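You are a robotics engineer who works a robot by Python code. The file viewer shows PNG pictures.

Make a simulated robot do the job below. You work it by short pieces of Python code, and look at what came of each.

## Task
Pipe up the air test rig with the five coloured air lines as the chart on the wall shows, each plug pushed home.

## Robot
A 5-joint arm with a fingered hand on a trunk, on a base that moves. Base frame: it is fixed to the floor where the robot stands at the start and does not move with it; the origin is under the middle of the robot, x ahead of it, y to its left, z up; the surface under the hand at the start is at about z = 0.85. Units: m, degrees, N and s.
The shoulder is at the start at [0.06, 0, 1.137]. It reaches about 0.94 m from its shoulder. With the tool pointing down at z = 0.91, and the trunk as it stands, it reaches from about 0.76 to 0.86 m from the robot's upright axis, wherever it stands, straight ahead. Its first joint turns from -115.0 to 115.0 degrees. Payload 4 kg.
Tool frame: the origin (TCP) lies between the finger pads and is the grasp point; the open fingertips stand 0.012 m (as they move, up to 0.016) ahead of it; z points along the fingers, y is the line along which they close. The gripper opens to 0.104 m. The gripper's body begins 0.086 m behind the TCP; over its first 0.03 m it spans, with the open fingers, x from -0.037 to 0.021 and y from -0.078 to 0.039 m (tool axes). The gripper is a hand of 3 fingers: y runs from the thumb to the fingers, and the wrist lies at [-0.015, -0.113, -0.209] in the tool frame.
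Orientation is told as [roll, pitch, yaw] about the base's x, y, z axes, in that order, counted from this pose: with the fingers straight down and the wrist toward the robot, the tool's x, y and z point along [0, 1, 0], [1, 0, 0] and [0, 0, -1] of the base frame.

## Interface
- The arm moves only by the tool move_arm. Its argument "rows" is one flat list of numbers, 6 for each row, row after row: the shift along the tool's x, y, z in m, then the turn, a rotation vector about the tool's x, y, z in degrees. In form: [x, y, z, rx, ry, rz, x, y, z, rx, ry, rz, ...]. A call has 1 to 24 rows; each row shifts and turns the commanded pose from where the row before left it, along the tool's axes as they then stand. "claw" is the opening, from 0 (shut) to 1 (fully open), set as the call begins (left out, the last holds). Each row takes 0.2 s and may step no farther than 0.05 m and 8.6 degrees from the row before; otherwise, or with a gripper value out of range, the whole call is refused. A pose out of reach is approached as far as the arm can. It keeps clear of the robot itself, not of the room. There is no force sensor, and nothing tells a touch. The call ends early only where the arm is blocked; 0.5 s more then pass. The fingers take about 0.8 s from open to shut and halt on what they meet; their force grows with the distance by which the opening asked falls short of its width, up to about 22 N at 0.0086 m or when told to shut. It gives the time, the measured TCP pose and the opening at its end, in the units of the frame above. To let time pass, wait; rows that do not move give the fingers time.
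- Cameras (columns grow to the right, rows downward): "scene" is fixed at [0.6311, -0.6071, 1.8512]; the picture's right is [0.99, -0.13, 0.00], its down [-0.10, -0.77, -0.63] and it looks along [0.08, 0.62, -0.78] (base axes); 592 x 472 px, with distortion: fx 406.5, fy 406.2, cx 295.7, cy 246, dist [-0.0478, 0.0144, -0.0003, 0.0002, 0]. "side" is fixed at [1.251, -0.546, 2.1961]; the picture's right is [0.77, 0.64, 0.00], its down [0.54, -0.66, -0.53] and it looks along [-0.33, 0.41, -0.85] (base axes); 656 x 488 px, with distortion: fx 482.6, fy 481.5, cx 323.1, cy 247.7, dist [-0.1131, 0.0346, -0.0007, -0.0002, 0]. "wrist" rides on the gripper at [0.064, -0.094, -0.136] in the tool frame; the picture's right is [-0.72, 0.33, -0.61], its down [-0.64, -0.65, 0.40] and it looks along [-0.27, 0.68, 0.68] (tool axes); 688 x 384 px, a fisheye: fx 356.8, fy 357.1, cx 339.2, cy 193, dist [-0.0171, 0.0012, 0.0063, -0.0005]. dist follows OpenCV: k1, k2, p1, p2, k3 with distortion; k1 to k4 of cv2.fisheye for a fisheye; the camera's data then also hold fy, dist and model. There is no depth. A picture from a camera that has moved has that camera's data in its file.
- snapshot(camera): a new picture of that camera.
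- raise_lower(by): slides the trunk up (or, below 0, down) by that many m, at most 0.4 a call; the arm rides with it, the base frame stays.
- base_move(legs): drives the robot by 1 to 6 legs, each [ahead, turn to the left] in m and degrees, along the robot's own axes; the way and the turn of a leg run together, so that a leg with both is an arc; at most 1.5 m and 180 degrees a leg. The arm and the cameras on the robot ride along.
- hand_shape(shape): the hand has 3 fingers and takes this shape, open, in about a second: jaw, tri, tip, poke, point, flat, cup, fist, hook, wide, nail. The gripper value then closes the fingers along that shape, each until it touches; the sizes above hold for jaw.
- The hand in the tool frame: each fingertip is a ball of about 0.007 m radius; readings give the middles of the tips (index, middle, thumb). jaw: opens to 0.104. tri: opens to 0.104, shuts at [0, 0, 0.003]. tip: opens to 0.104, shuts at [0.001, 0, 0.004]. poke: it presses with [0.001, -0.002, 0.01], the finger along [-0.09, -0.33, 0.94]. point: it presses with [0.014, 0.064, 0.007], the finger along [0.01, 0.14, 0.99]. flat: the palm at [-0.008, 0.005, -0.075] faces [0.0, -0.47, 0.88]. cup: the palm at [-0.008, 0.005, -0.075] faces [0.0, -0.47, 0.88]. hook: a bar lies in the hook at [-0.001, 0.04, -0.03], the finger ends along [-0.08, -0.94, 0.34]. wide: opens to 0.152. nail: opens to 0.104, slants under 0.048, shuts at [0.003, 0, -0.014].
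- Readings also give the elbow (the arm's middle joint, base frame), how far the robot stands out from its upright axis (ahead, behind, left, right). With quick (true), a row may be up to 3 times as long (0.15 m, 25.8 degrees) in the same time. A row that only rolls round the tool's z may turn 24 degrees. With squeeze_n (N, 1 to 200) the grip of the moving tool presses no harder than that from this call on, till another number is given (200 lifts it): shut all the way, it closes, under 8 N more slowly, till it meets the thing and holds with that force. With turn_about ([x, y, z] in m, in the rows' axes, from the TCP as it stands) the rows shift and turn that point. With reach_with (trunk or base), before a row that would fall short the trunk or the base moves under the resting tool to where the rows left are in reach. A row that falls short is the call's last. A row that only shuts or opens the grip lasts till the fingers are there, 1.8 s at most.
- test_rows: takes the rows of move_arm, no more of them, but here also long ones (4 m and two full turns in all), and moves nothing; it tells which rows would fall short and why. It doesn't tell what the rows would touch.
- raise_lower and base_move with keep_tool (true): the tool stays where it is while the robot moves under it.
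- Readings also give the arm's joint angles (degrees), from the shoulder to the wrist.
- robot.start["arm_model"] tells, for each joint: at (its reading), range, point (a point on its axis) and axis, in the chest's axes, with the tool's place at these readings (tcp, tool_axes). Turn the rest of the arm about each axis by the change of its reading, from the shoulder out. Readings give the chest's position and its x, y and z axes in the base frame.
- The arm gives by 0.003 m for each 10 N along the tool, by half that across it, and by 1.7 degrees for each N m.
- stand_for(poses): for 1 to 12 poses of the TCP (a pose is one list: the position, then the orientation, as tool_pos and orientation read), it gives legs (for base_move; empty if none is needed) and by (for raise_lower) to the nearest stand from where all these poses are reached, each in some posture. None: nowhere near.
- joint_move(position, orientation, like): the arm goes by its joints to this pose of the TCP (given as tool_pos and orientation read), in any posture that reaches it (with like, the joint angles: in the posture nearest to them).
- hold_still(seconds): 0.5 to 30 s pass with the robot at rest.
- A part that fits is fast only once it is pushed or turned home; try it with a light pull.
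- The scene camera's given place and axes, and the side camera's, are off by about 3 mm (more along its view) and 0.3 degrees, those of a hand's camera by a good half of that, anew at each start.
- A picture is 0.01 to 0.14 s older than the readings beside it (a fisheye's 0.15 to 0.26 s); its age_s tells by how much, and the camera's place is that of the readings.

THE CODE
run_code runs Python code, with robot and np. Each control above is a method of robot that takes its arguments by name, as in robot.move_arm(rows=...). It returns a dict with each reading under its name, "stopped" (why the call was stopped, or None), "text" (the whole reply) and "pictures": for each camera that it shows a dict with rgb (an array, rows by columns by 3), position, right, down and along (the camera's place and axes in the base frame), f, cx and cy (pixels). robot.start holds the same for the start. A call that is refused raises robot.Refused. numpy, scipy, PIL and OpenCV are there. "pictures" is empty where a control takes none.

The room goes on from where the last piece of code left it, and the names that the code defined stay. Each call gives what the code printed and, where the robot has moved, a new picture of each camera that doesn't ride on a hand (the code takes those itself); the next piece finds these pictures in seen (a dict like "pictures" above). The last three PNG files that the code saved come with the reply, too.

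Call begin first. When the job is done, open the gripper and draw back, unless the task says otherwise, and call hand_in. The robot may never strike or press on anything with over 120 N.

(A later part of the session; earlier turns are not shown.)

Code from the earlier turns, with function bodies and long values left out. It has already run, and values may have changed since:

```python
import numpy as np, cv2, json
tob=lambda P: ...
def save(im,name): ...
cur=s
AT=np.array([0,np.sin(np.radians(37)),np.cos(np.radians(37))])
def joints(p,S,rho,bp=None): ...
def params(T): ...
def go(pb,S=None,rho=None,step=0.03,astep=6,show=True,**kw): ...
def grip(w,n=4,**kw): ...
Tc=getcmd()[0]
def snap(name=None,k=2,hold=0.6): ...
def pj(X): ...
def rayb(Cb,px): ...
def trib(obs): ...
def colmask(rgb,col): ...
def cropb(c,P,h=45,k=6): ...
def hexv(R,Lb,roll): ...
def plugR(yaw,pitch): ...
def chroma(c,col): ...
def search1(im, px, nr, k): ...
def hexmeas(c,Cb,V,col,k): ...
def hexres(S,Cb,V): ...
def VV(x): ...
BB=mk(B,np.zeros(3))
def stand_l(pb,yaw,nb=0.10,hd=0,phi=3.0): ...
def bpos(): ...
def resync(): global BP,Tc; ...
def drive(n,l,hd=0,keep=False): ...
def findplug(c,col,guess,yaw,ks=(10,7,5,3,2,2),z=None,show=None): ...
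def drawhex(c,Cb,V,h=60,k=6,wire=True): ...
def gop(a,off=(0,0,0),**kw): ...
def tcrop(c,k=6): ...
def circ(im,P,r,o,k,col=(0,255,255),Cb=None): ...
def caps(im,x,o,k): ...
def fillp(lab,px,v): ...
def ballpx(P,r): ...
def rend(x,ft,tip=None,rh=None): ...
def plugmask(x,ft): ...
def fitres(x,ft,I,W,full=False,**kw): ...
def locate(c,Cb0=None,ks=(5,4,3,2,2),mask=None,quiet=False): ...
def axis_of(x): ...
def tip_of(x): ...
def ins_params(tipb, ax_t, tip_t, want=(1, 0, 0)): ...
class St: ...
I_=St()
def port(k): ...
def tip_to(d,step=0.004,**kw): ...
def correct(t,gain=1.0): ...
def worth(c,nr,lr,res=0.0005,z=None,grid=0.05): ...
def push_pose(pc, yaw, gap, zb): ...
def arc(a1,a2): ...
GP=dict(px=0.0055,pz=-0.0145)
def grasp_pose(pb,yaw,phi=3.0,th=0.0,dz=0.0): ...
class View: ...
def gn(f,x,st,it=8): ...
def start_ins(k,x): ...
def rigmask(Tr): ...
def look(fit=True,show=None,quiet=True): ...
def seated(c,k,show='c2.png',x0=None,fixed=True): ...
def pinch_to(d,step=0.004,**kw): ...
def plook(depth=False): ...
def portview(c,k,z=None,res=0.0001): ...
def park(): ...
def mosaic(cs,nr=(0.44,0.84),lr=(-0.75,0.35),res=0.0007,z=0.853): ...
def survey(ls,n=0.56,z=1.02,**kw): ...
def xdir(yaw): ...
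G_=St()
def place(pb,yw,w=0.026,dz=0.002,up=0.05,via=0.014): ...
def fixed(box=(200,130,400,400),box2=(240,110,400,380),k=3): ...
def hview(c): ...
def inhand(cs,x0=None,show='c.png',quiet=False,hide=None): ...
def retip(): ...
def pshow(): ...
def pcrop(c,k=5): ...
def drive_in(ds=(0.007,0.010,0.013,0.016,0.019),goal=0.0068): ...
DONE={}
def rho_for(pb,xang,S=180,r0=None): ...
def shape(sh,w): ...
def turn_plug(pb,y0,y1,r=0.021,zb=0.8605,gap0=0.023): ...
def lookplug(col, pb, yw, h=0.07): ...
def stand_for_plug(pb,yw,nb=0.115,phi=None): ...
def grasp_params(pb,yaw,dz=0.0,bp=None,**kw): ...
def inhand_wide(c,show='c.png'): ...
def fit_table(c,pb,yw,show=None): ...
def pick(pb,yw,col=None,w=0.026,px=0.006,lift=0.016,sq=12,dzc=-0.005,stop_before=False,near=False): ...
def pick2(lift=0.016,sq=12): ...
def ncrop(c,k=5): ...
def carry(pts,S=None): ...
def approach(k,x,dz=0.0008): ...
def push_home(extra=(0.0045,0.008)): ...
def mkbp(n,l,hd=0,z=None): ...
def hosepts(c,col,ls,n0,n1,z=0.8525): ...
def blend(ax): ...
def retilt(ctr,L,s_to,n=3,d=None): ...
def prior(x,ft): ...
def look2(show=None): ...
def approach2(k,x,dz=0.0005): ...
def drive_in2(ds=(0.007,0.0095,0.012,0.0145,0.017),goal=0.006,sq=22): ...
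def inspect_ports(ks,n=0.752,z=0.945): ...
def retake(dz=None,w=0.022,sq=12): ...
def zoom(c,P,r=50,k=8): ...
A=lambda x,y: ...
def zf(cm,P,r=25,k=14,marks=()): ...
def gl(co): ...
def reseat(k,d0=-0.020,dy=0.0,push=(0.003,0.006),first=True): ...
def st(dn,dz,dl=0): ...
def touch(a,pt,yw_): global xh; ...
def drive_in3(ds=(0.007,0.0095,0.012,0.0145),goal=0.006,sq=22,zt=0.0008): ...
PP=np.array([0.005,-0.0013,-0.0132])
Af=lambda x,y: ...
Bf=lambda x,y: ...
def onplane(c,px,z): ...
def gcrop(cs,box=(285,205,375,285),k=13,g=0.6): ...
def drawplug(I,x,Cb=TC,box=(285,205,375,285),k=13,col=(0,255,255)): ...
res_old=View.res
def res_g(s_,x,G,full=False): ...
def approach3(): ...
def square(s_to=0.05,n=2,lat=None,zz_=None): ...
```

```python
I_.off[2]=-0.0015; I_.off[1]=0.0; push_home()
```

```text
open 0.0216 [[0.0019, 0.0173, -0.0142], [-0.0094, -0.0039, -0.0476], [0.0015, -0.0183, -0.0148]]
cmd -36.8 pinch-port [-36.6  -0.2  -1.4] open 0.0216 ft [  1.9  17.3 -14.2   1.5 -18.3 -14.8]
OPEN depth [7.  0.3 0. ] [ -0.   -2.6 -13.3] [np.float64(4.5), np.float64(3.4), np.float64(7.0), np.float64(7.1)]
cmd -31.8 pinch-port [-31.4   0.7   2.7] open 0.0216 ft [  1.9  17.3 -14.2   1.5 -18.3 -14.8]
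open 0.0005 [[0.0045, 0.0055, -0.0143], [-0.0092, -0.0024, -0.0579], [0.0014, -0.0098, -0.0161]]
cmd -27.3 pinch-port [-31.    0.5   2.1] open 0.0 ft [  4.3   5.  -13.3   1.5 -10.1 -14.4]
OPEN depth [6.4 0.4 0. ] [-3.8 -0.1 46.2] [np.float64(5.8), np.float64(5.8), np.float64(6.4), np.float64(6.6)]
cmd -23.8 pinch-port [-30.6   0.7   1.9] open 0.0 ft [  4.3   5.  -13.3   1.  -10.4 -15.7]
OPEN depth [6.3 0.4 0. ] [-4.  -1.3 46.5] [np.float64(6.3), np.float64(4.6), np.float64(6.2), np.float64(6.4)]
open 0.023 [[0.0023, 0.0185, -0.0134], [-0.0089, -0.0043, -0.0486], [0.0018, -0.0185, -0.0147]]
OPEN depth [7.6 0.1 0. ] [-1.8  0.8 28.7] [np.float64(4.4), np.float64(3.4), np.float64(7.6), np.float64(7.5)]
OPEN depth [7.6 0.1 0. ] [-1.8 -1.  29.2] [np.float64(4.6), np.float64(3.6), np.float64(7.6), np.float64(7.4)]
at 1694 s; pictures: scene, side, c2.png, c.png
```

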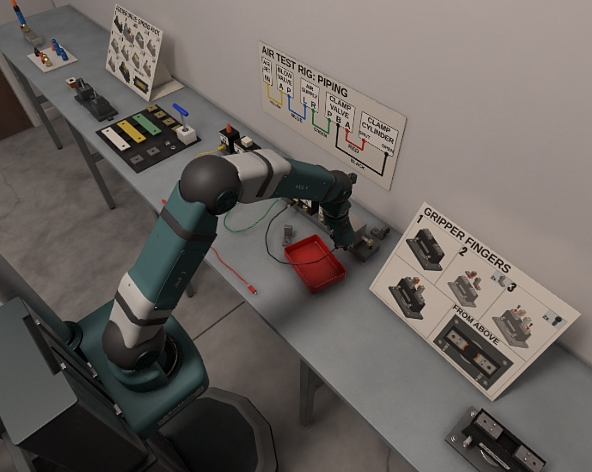

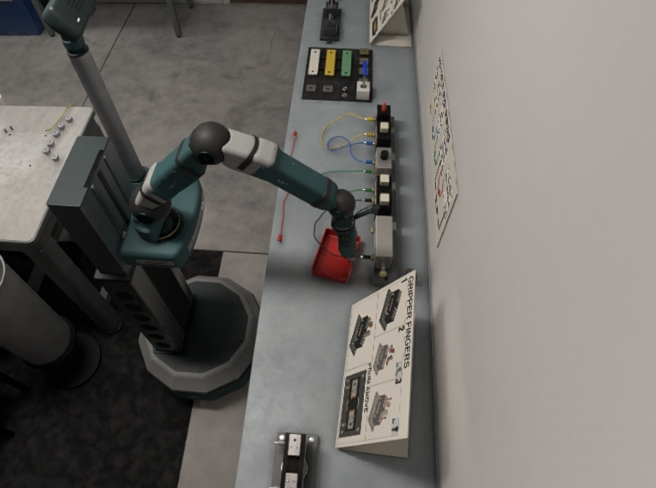

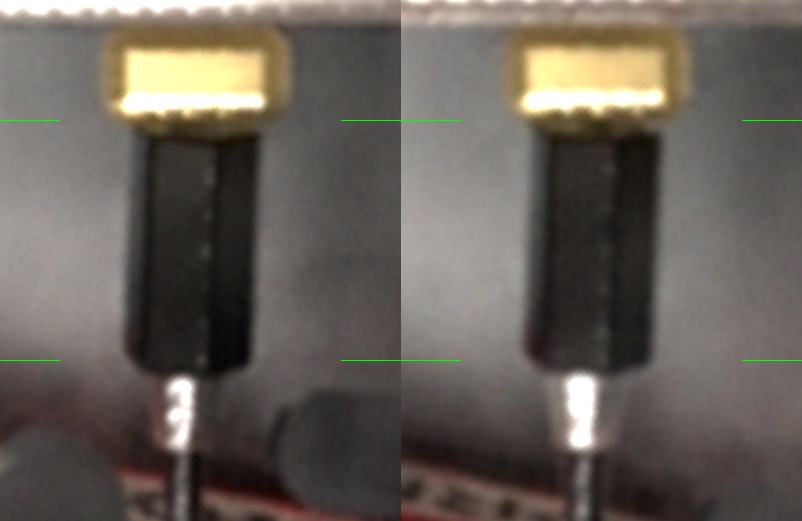

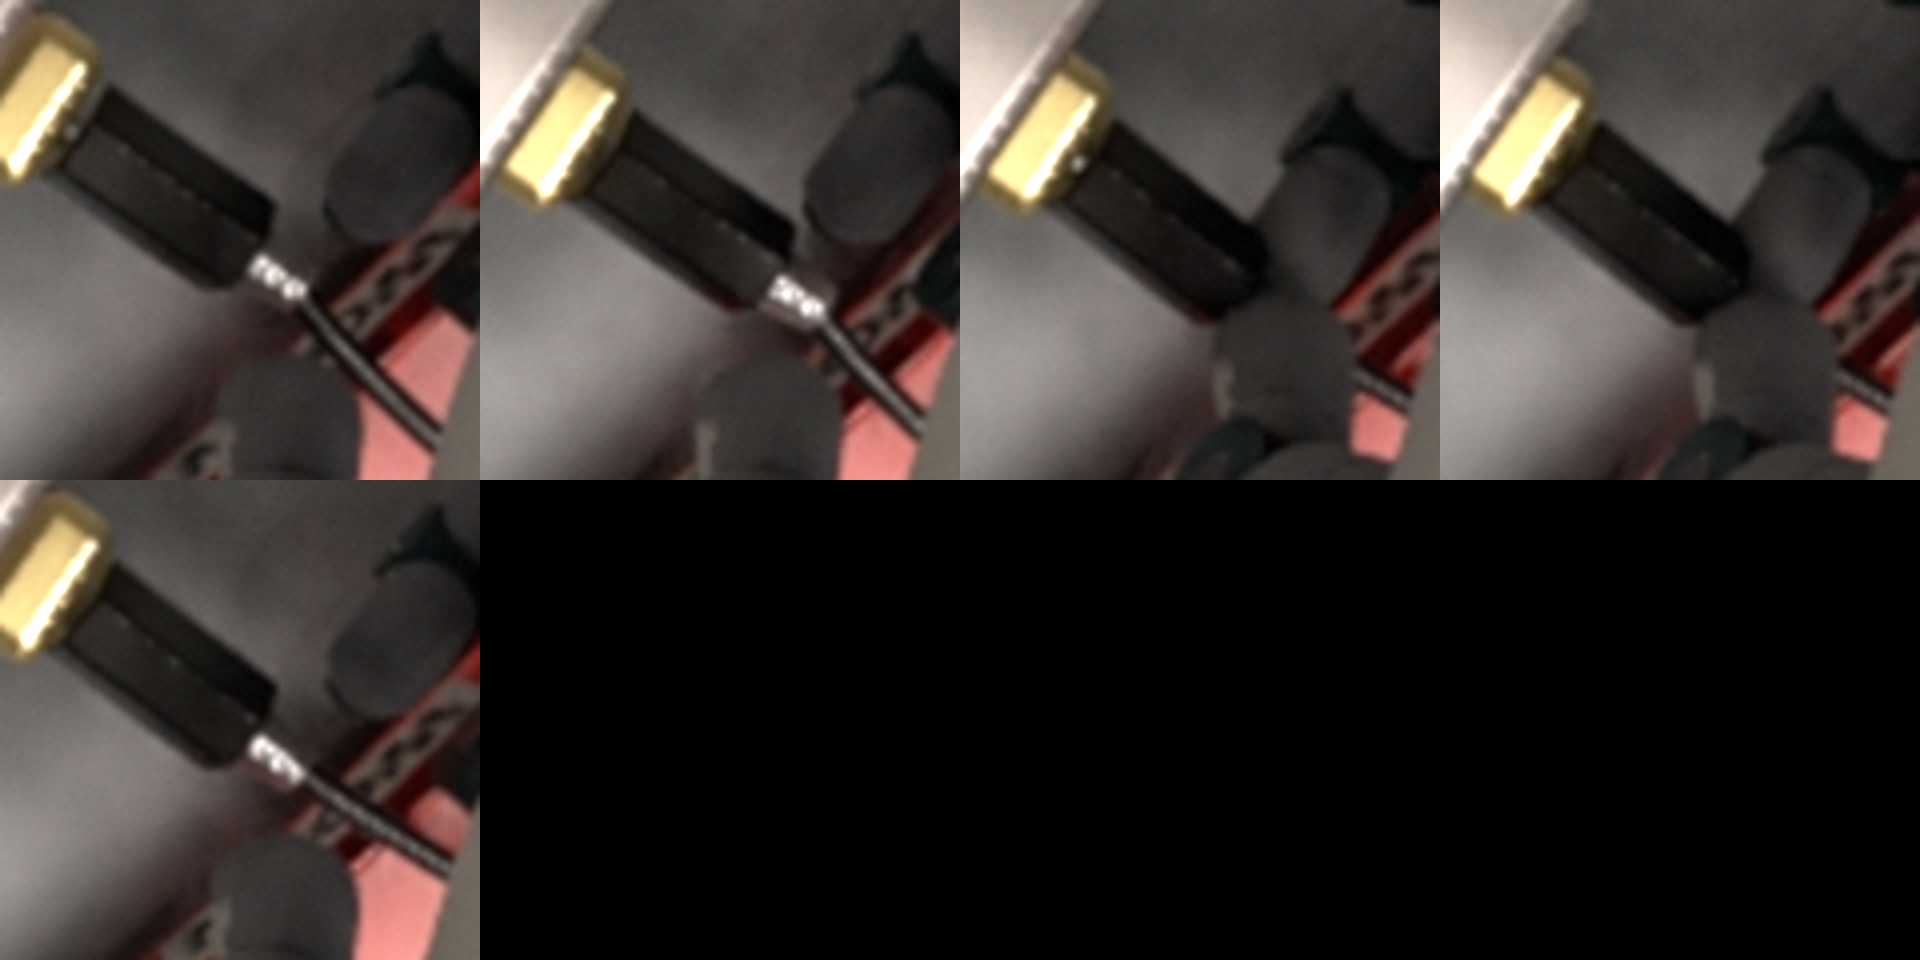

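```python
k='OPEN'; I_.k=k; I_.ax=np.array([0.992,0,0.125]); I_.ax/=np.linalg.norm(I_.ax); I_.off=np.array([0.001,-0.0003,-0.002]); I_.pics=[]; d0=-0.0318
a=ins_params(port(k)+[d0-0.004,0,0]+I_.off,I_.ax,PP); gop(a,[0,0,0.02],step=0.012,show=False); gop(a,step=0.006,show=False); I_.d=d0-0.004
t=plook(); pinch_to(d0); t=plook(); pshow()
```

```text
cmd -35.8 pinch-port [-36.2  -1.2  -0.4] open 0.023 ft [  2.3  18.5 -13.4   1.8 -18.5 -14.7]
cmd -31.8 pinch-port [-32.5  -0.8  -0.4] open 0.023 ft [  2.3  18.5 -13.4   1.8 -18.5 -14.7]
at 1699 s; pictures: scene, side, c.png
```

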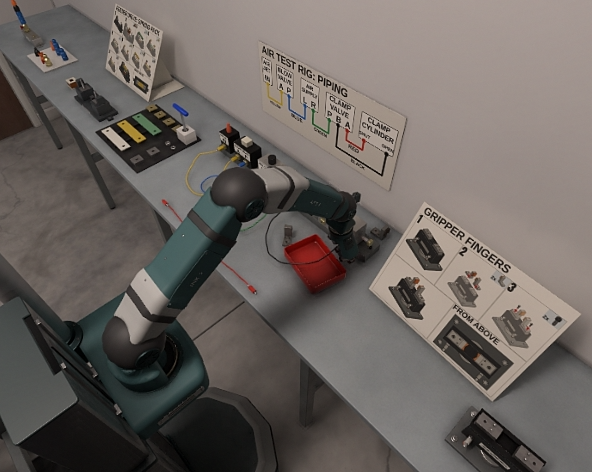

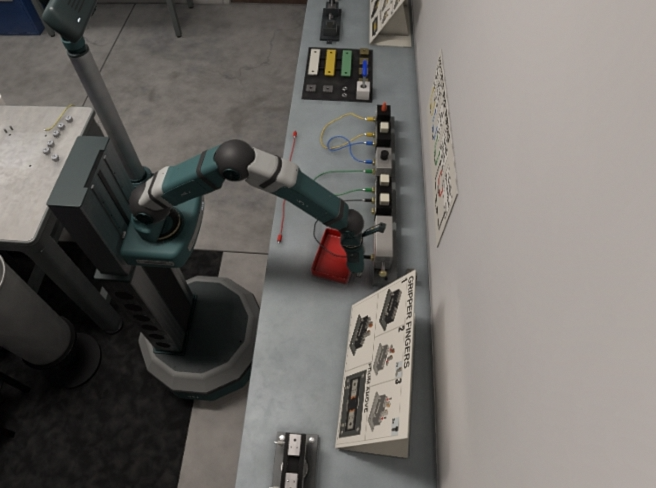

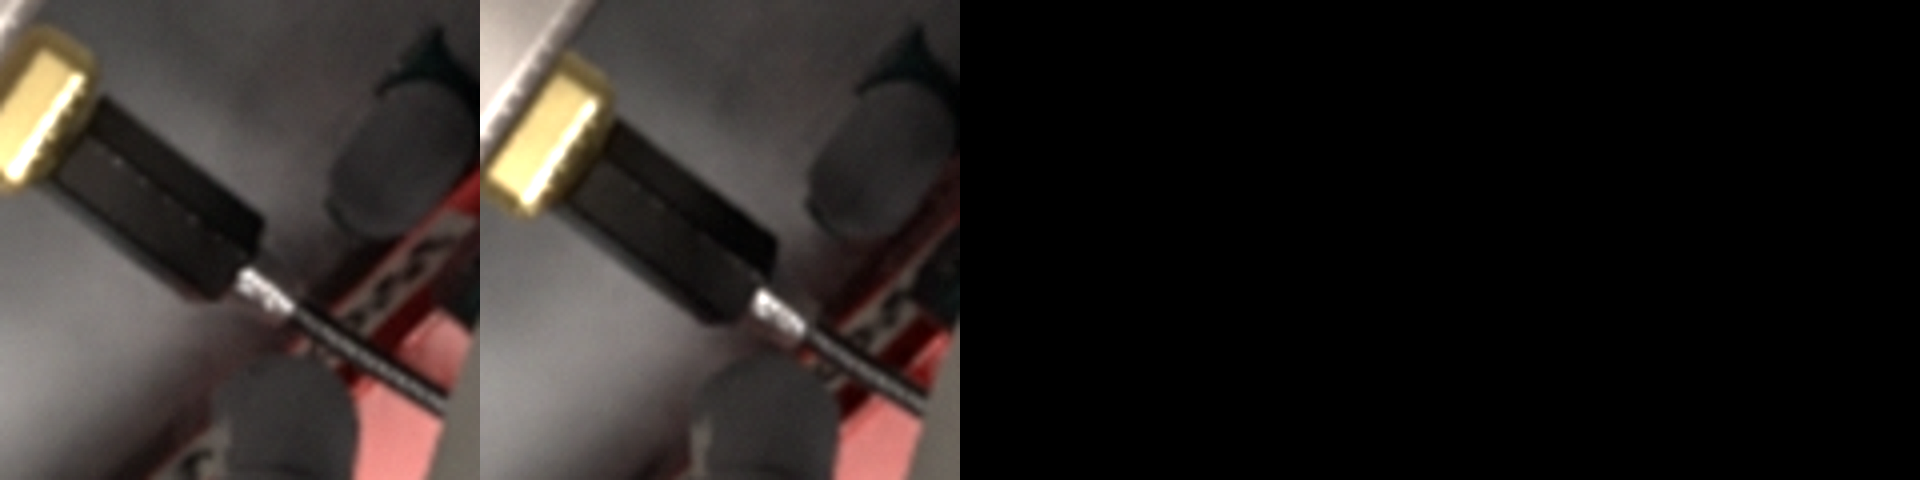

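```python
I_.off[1]+=0.0007; I_.off[2]+=0.0002; pinch_to(d0+0.0007); I_.pics=[]
grip(0.0,n=5,squeeze_n=15); plook()
for dd in (0.0045,0.009): pinch_to(d0+dd,0.002); plook()
pinch_to(d0+0.002,0.003); grip(0.022,n=3); pinch_to(d0-0.004,0.003)
c=snap(); locate(c,quiet=True); DONE[k]=c; I_.pics.append(c)
p,S,rho=params(Tc); go(tob(p)+[-0.004,0.0,0.025],S,rho,step=0.01,show=False); c2=snap(); locate(c2,quiet=True)
go(tob(p)+[-0.025,0.0,0.08],S,rho,show=False)
seated(c,k,show=None); seated(c2,k,show=None)
save(np.hstack([portview(c,k),portview(c2,k),portview(DONE['cB'],'cB'),portview(DONE['cP'],'cP')]),'c2.png'); pshow()
```

```text
open 0.0 [[0.0041, 0.0034, -0.0147], [-0.0078, -0.0042, -0.0586], [0.0015, -0.0116, -0.0163]]
cmd -31.1 pinch-port [-32.4  -0.1   1.7] open 0.0 ft [  4.1   3.4 -14.7   1.5 -11.6 -16.3]
cmd -27.3 pinch-port [-31.1  -0.1   1.2] open 0.0 ft [  4.1   3.4 -14.7   0.8 -10.8 -15.6]
cmd -22.8 pinch-port [-30.5  -0.2   1.2] open 0.0 ft [  4.1   3.4 -14.7   0.8 -10.8 -15.6]
open 0.0224 [[0.0029, 0.0181, -0.0139], [-0.0094, -0.0041, -0.0471], [0.0017, -0.0195, -0.0145]]
OPEN depth [ 7.6  0.2 -0. ] [ -1.6  -2.6 -13.5] [np.float64(4.6), np.float64(3.9), np.float64(7.6), np.float64(7.7)]
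OPEN depth [ 7.6 -0.1 -0. ] [-2.3 -0.  26.6] [np.float64(5.1), np.float64(3.5), np.float64(7.6), np.float64(7.7)]
at 1711 s; pictures: scene, side, c2.png, c.png
```

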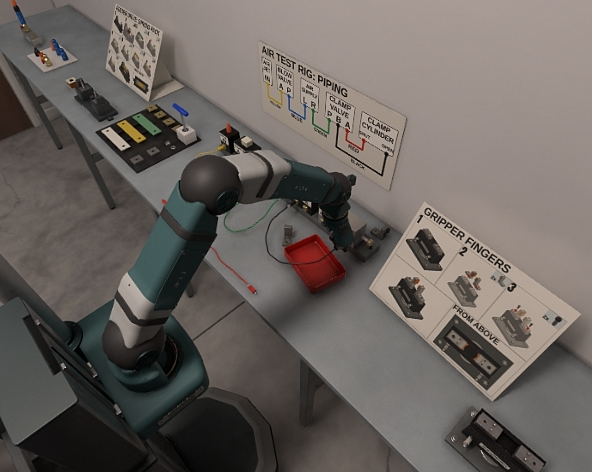

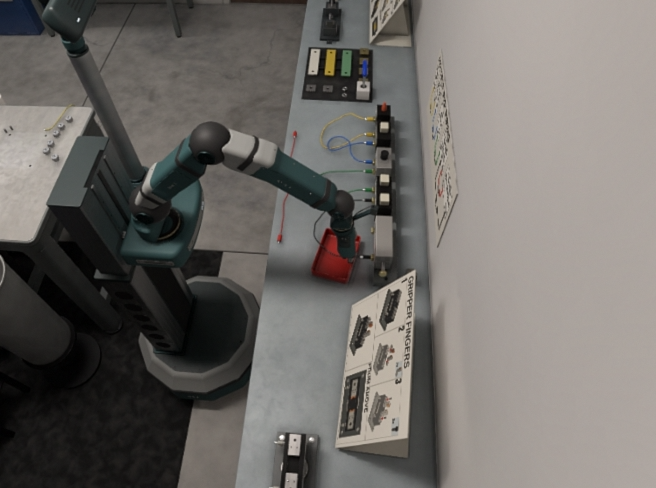

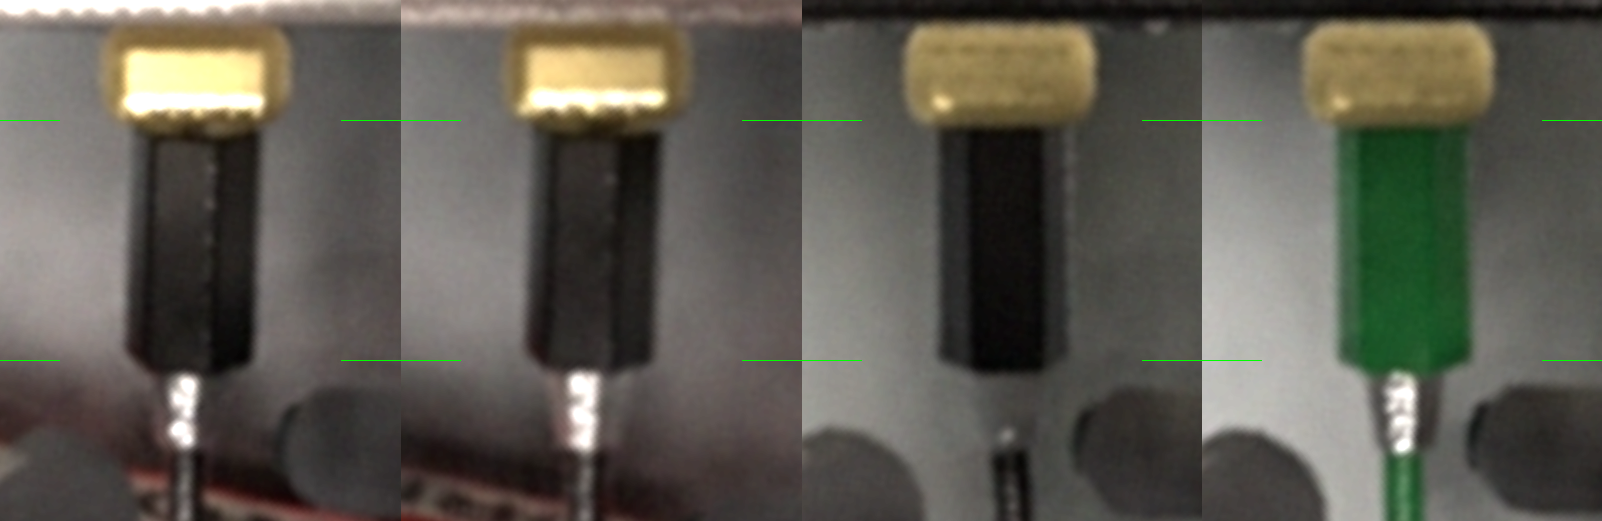

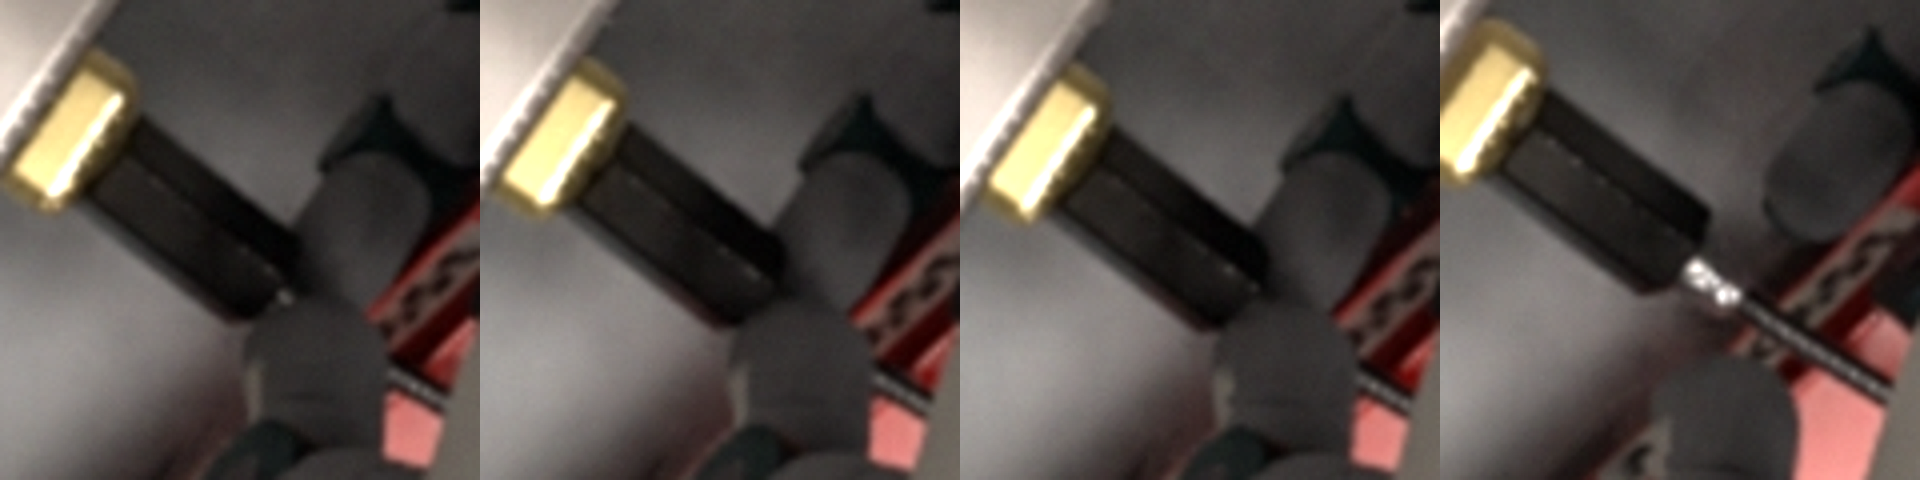

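```python
View.res=res_old
park(); drive(0.045,-0.44)
p=[0.53,-0.36,0.95]; go(p,150,rho_for(p,90,150),show=False); c=snap('w.png')
pr_,yr_=findplug(c,'red',(0.497,-0.312),-93,show='c.png'); GP['px']=0.003
a,phi=grasp_params(pr_,yr_+180); print(phi,joints(*a))
for l_ in (-0.56,-0.60):
    a,phi=grasp_params([0.565,l_],88); print(l_,phi,joints(*a))
```

```text
t 1721.0 tcp(b) [ 0.5027 -0.4439  1.1226] ori [0.2, 22.1, 32.8] q [  2.   -1.2 116.5  49.7   0.3] open 0.0224 base(b) [ 0.0478 -0.4398] -0.3 chz 1.1378  
plug red [ 0.5003 -0.3149] -91.6 res 0.2 68
12.211242207928231 (array([-14.3632,  34.7523, 141.2415, -34.6814,  19.7786]), np.float64(0.3005817416345272))
-0.56 -10.685523737350161 (array([ 15.5235,  36.9878, 128.6372, -23.9241, -17.4081]), np.float64(0.3678495569087727))
-0.6 -14.198716483217979 (array([ 19.7303,  37.8507, 126.8586, -23.9733, -22.8029]), np.float64(0.3770045220374228))
at 1723 s; pictures: scene, side, w.png, c.png
```

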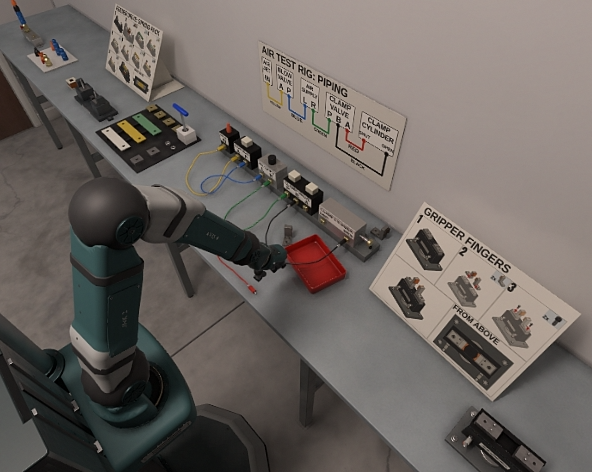

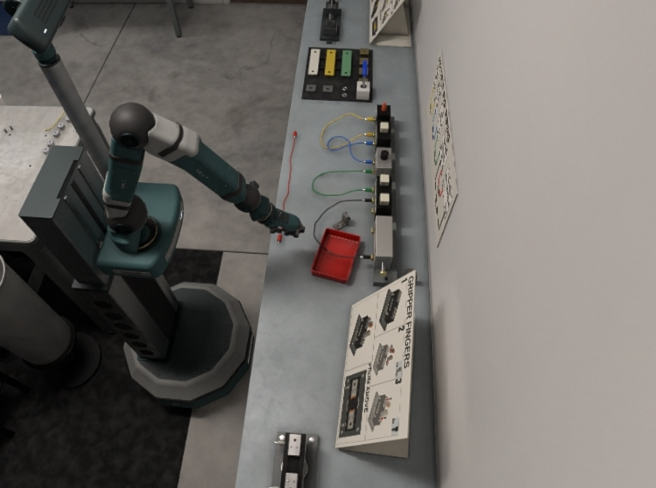

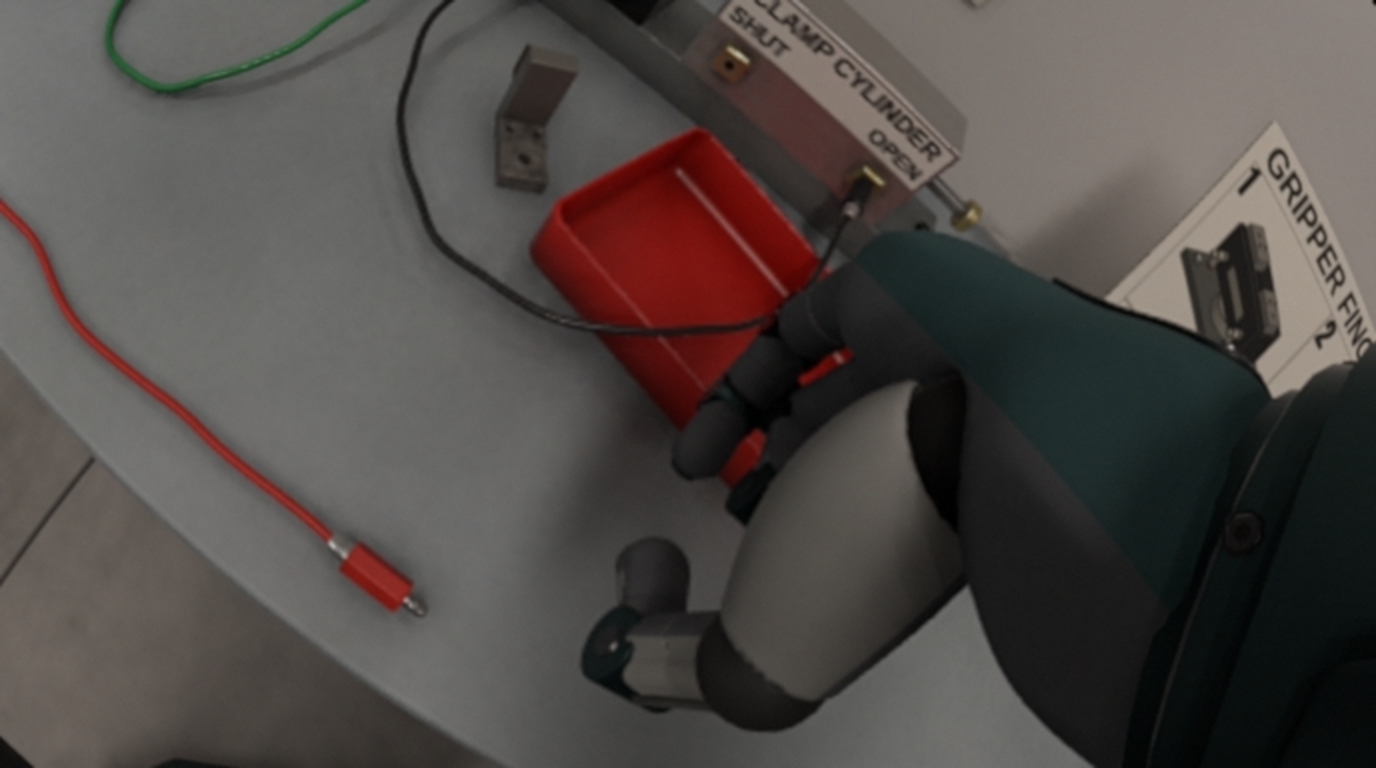

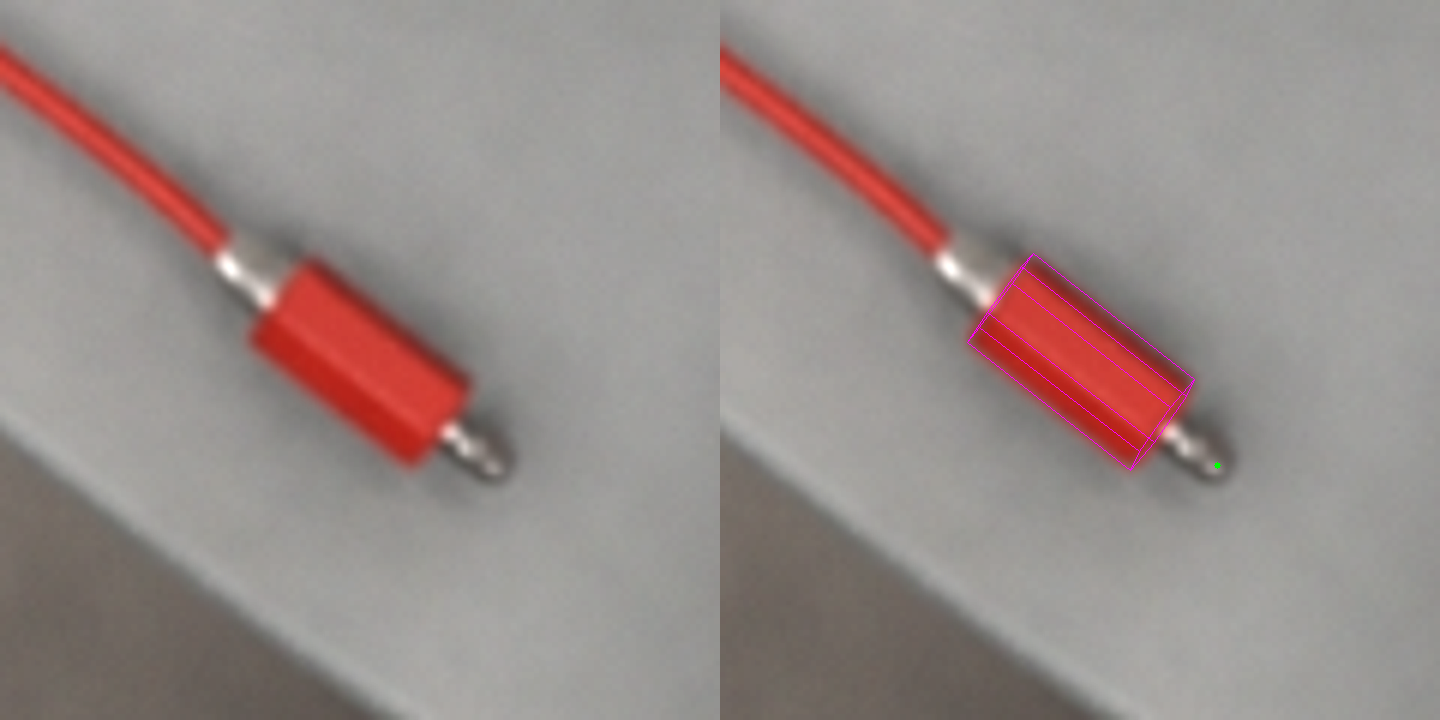

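```python
a,phi=grasp_params(pr_,yr_+180)
gop(a,[0,0,0.05],show=False,claw=0.026/0.104,squeeze_n=200); gop(a,-xdir(yr_+180)*0.014+[0,0,0.024],step=0.012,show=False); c=snap()
pr_,yr_=findplug(c,'red',pr_,yr_); pr_,yr_,_=fit_table(c,pr_,yr_,'c2.png'); print(pr_,yr_)
pick(pr_,yr_+180,None,px=0.003,near=True,stop_before=True,dzc=-0.004); c=G_.pics[0]; r_=fit_table(c,pr_,yr_); print(r_,G_.off); save(ncrop(c),'c.png')
```

```text
plug red [ 0.4991 -0.3144] -91.4 res 0.3 84
[ 0.499  -0.3138] -91.46547678015811
phi 12.3 joints [-15.  35. 141. -35.  20.]
(array([ 0.4997, -0.3139]), np.float64(-91.39539877021613), array([ 0.0009,  0.0002, -0.0013])) [-0.0004  0.0008 -0.0005]
at 1729 s; pictures: scene, side, c2.png, c.png
```

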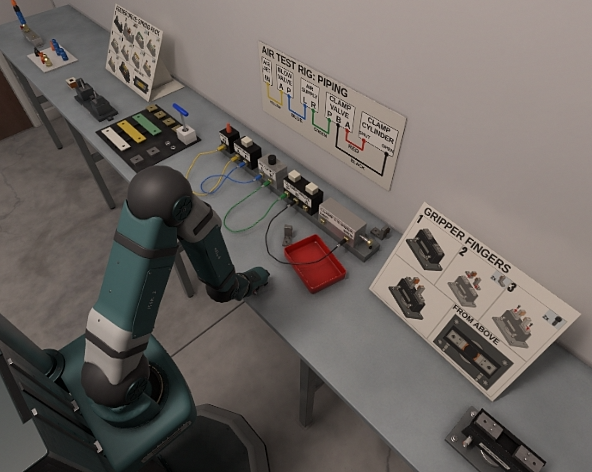

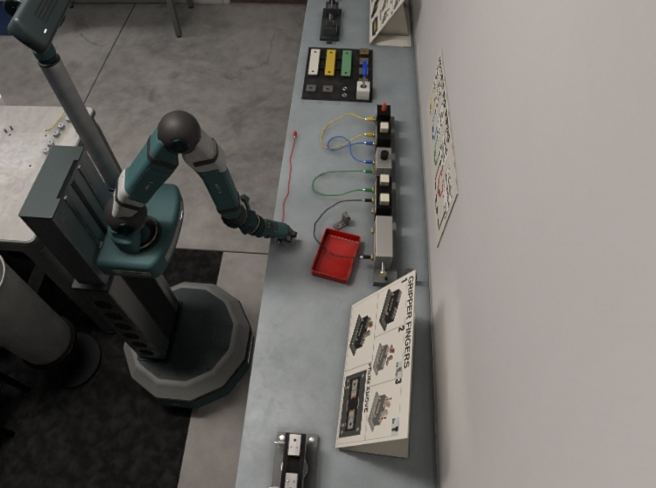

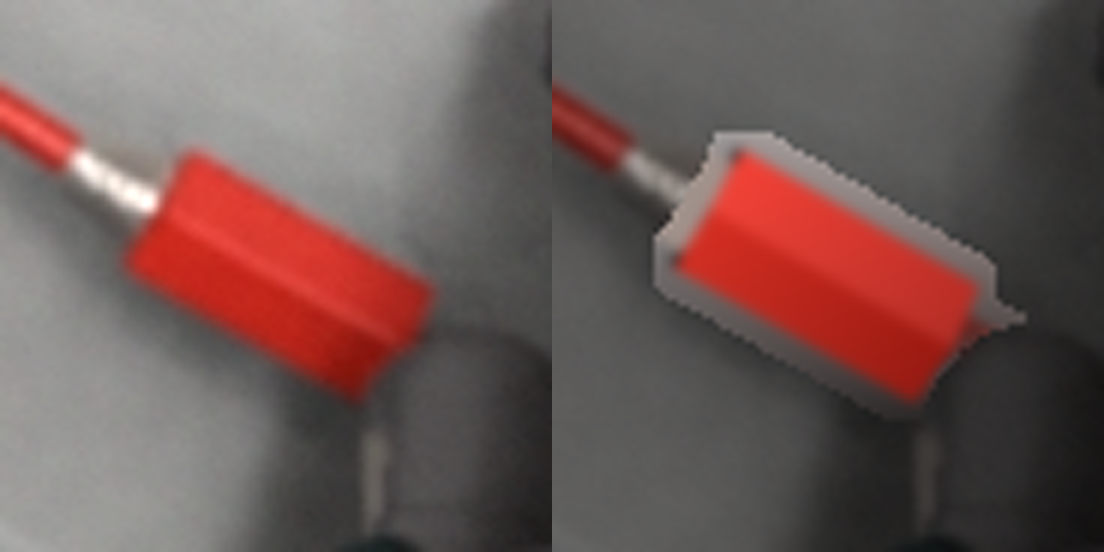

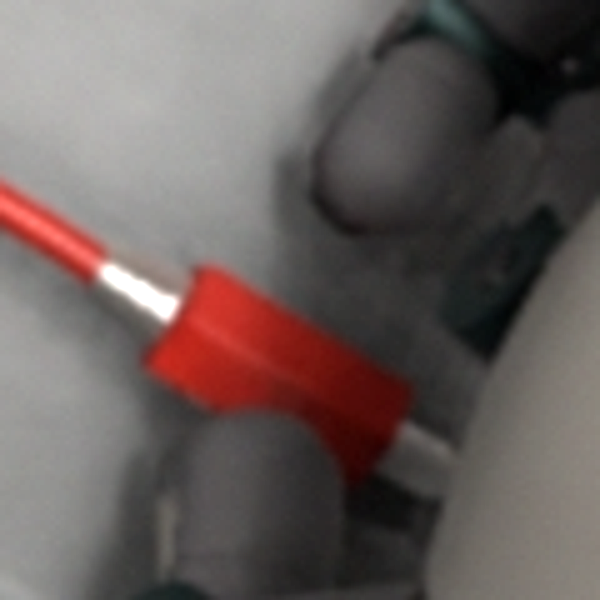

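```python
pick2(0.014,7)
def drag(pts,dz=0.016):
    for n_,l_,y_ in pts:
        a,phi=grasp_params([n_,l_],y_); gop(a,[0,0,dz],step=0.012,astep=4,show=False)
    return a,phi
a,phi=drag([(0.535,-0.335,88),(0.55,-0.39,85),(0.552,-0.46,82)]); print(phi,cur['opening']); c=snap('w.png'); fixed(box=(140,150,360,400),box2=(240,110,400,360))
```

```text
ball z [0.8574 0.8589]
open 0.011 [[0.004, 0.0093, -0.015], [-0.0092, -0.0045, -0.0502], [0.0033, -0.0152, -0.0162]]
open 0.0095 [[0.0029, 0.0092, -0.0147], [-0.0091, -0.0032, -0.0542], [0.0032, -0.0159, -0.016]]
2.1796860476516966 0.0094
at 1740 s; pictures: scene, side, c.png, w.png, f.png
```

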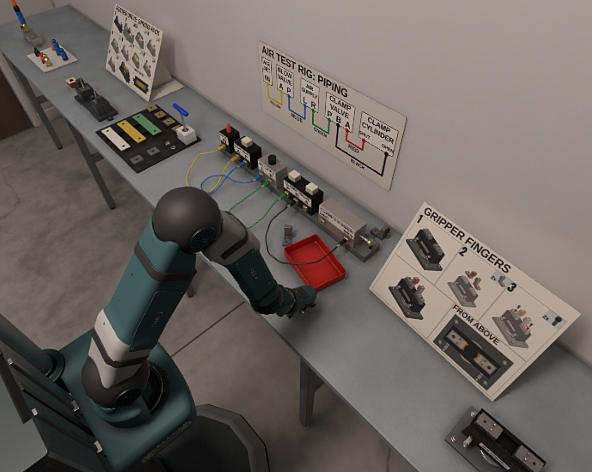

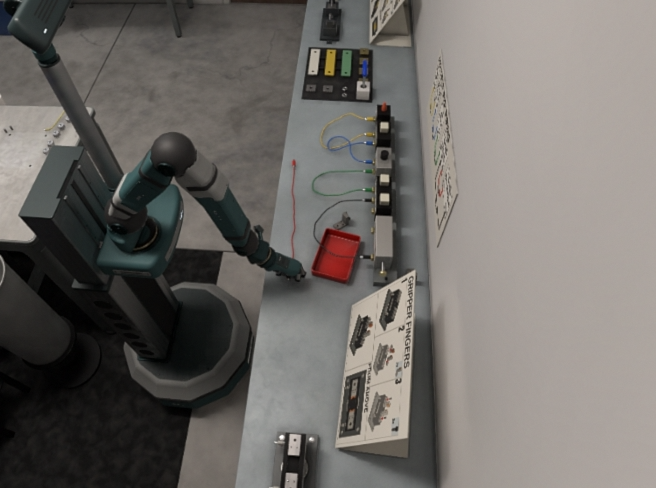

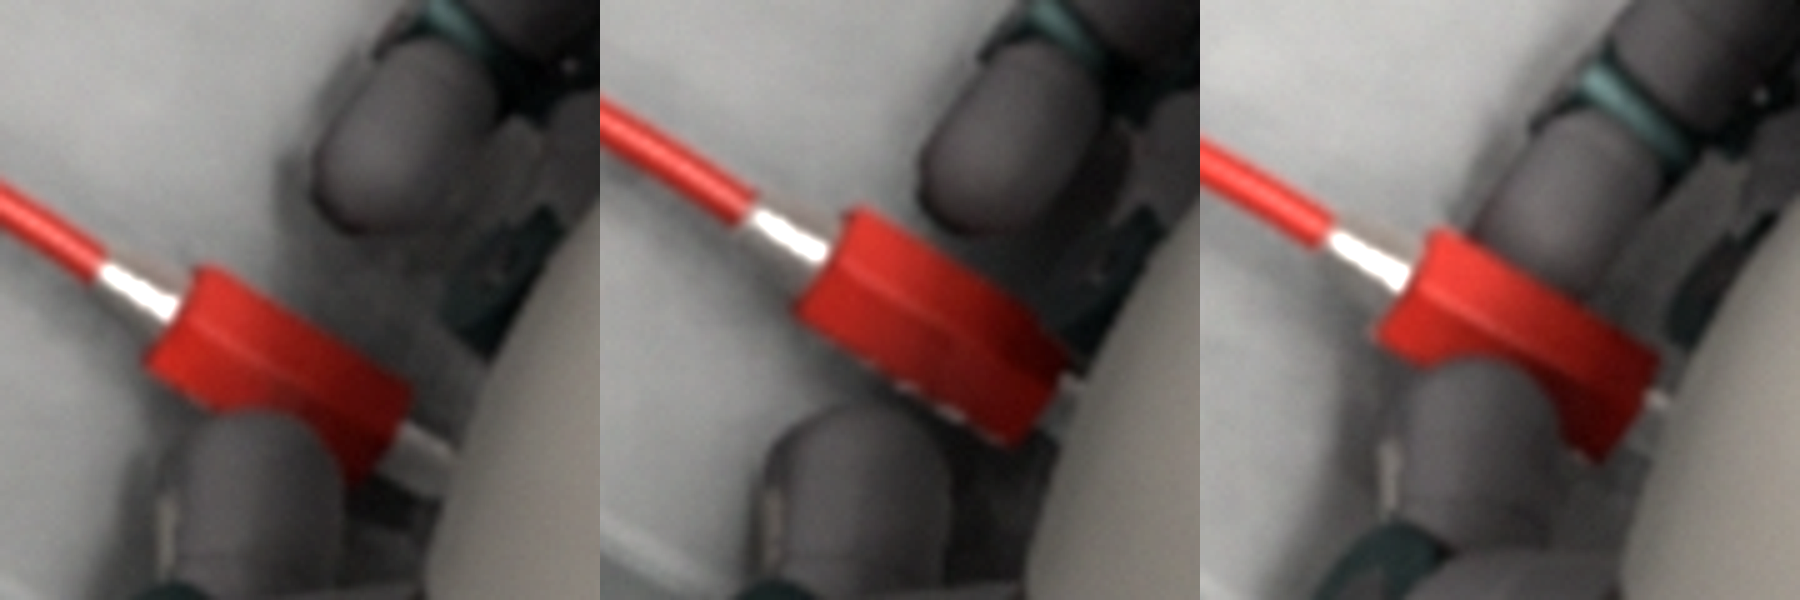

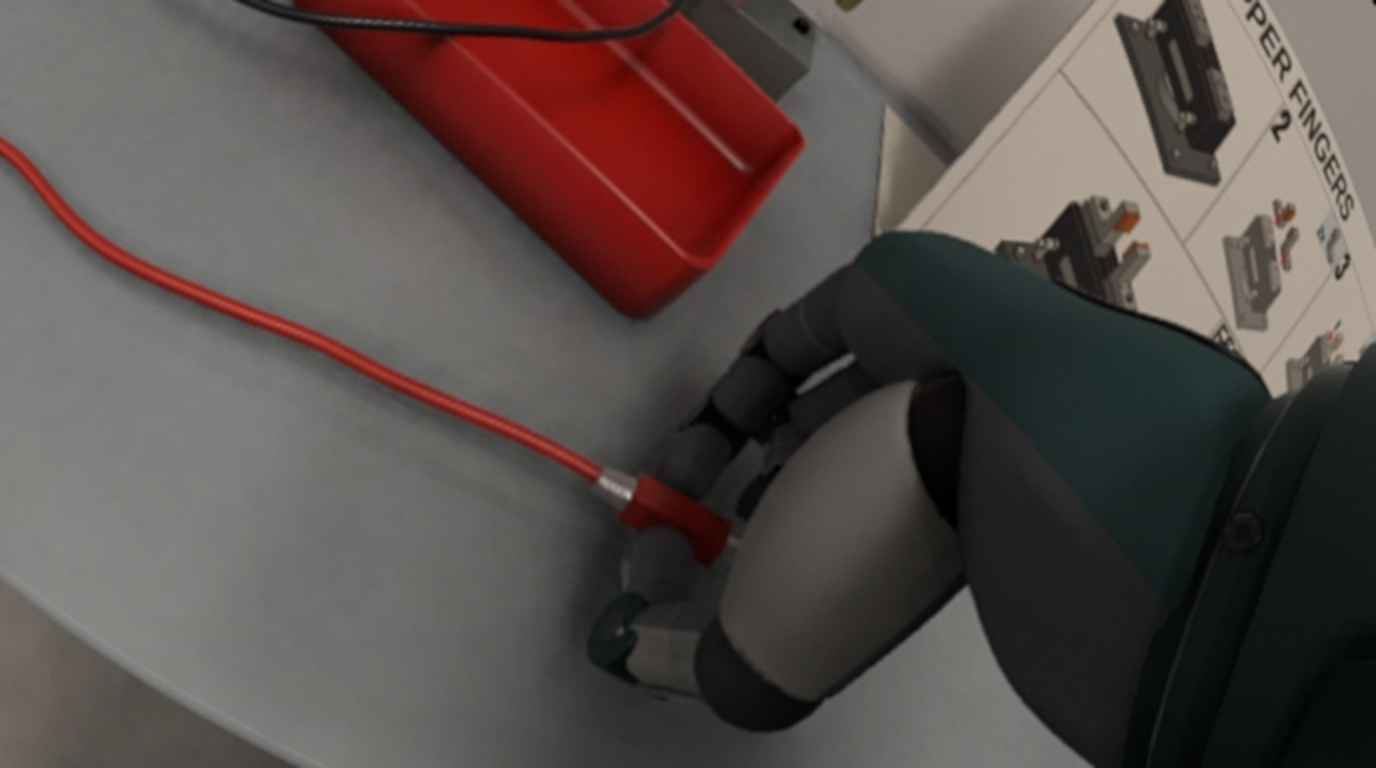

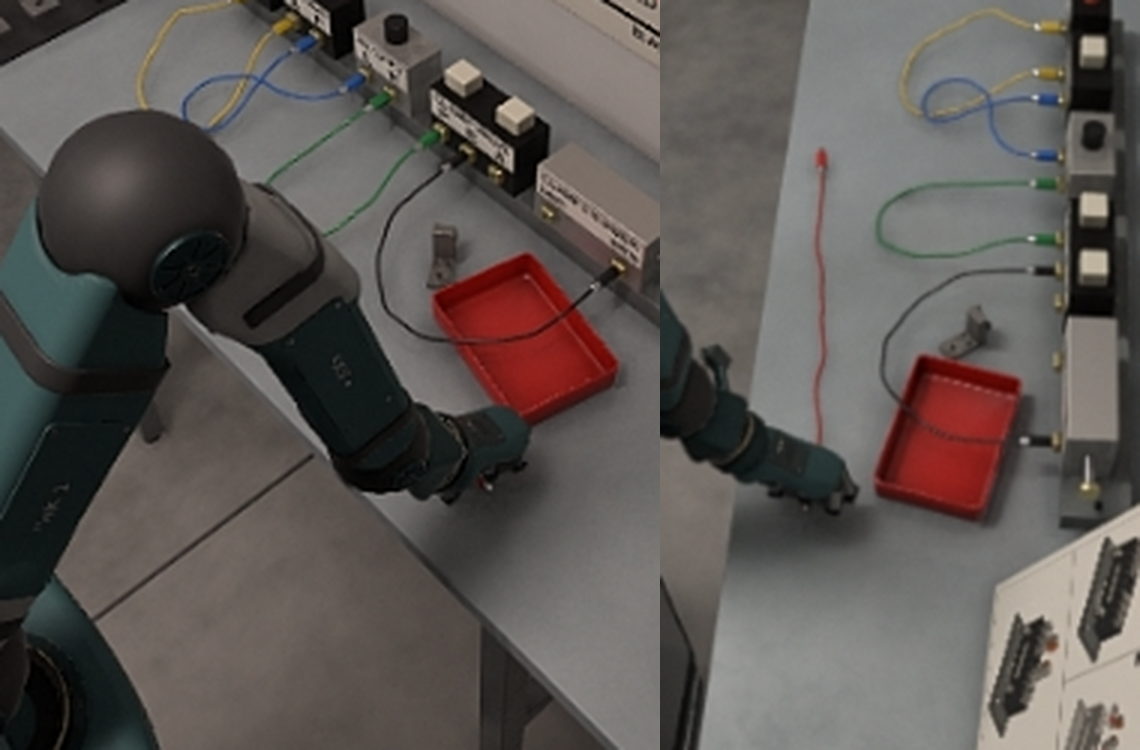

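```python
a,phi=drag([(0.57,-0.51,80),(0.595,-0.555,78)]); print(phi)
gop(a,[0,0,0.006],step=0.005,show=False); gop(a,[0,0,0.0],step=0.003,show=False); grip(0.026,squeeze_n=200); gop(a,[0,0,0.015],step=0.006,show=False); gop(a,[0,0,0.07],step=0.02,show=False)
c=snap('w.png'); prr,yrr=findplug(c,'red',(0.595,-0.555),-100); fixed(box=(140,150,360,400),box2=(240,110,400,360))
```

```text
-2.3609718868948577
open 0.0267 [[0.0022, 0.0199, -0.0136], [-0.0087, -0.0046, -0.0469], [0.0018, -0.0206, -0.0154]]
plug red [ 0.5924 -0.5561] -95.2 res 0.12 61
at 1749 s; pictures: scene, side, w.png, f.png
```

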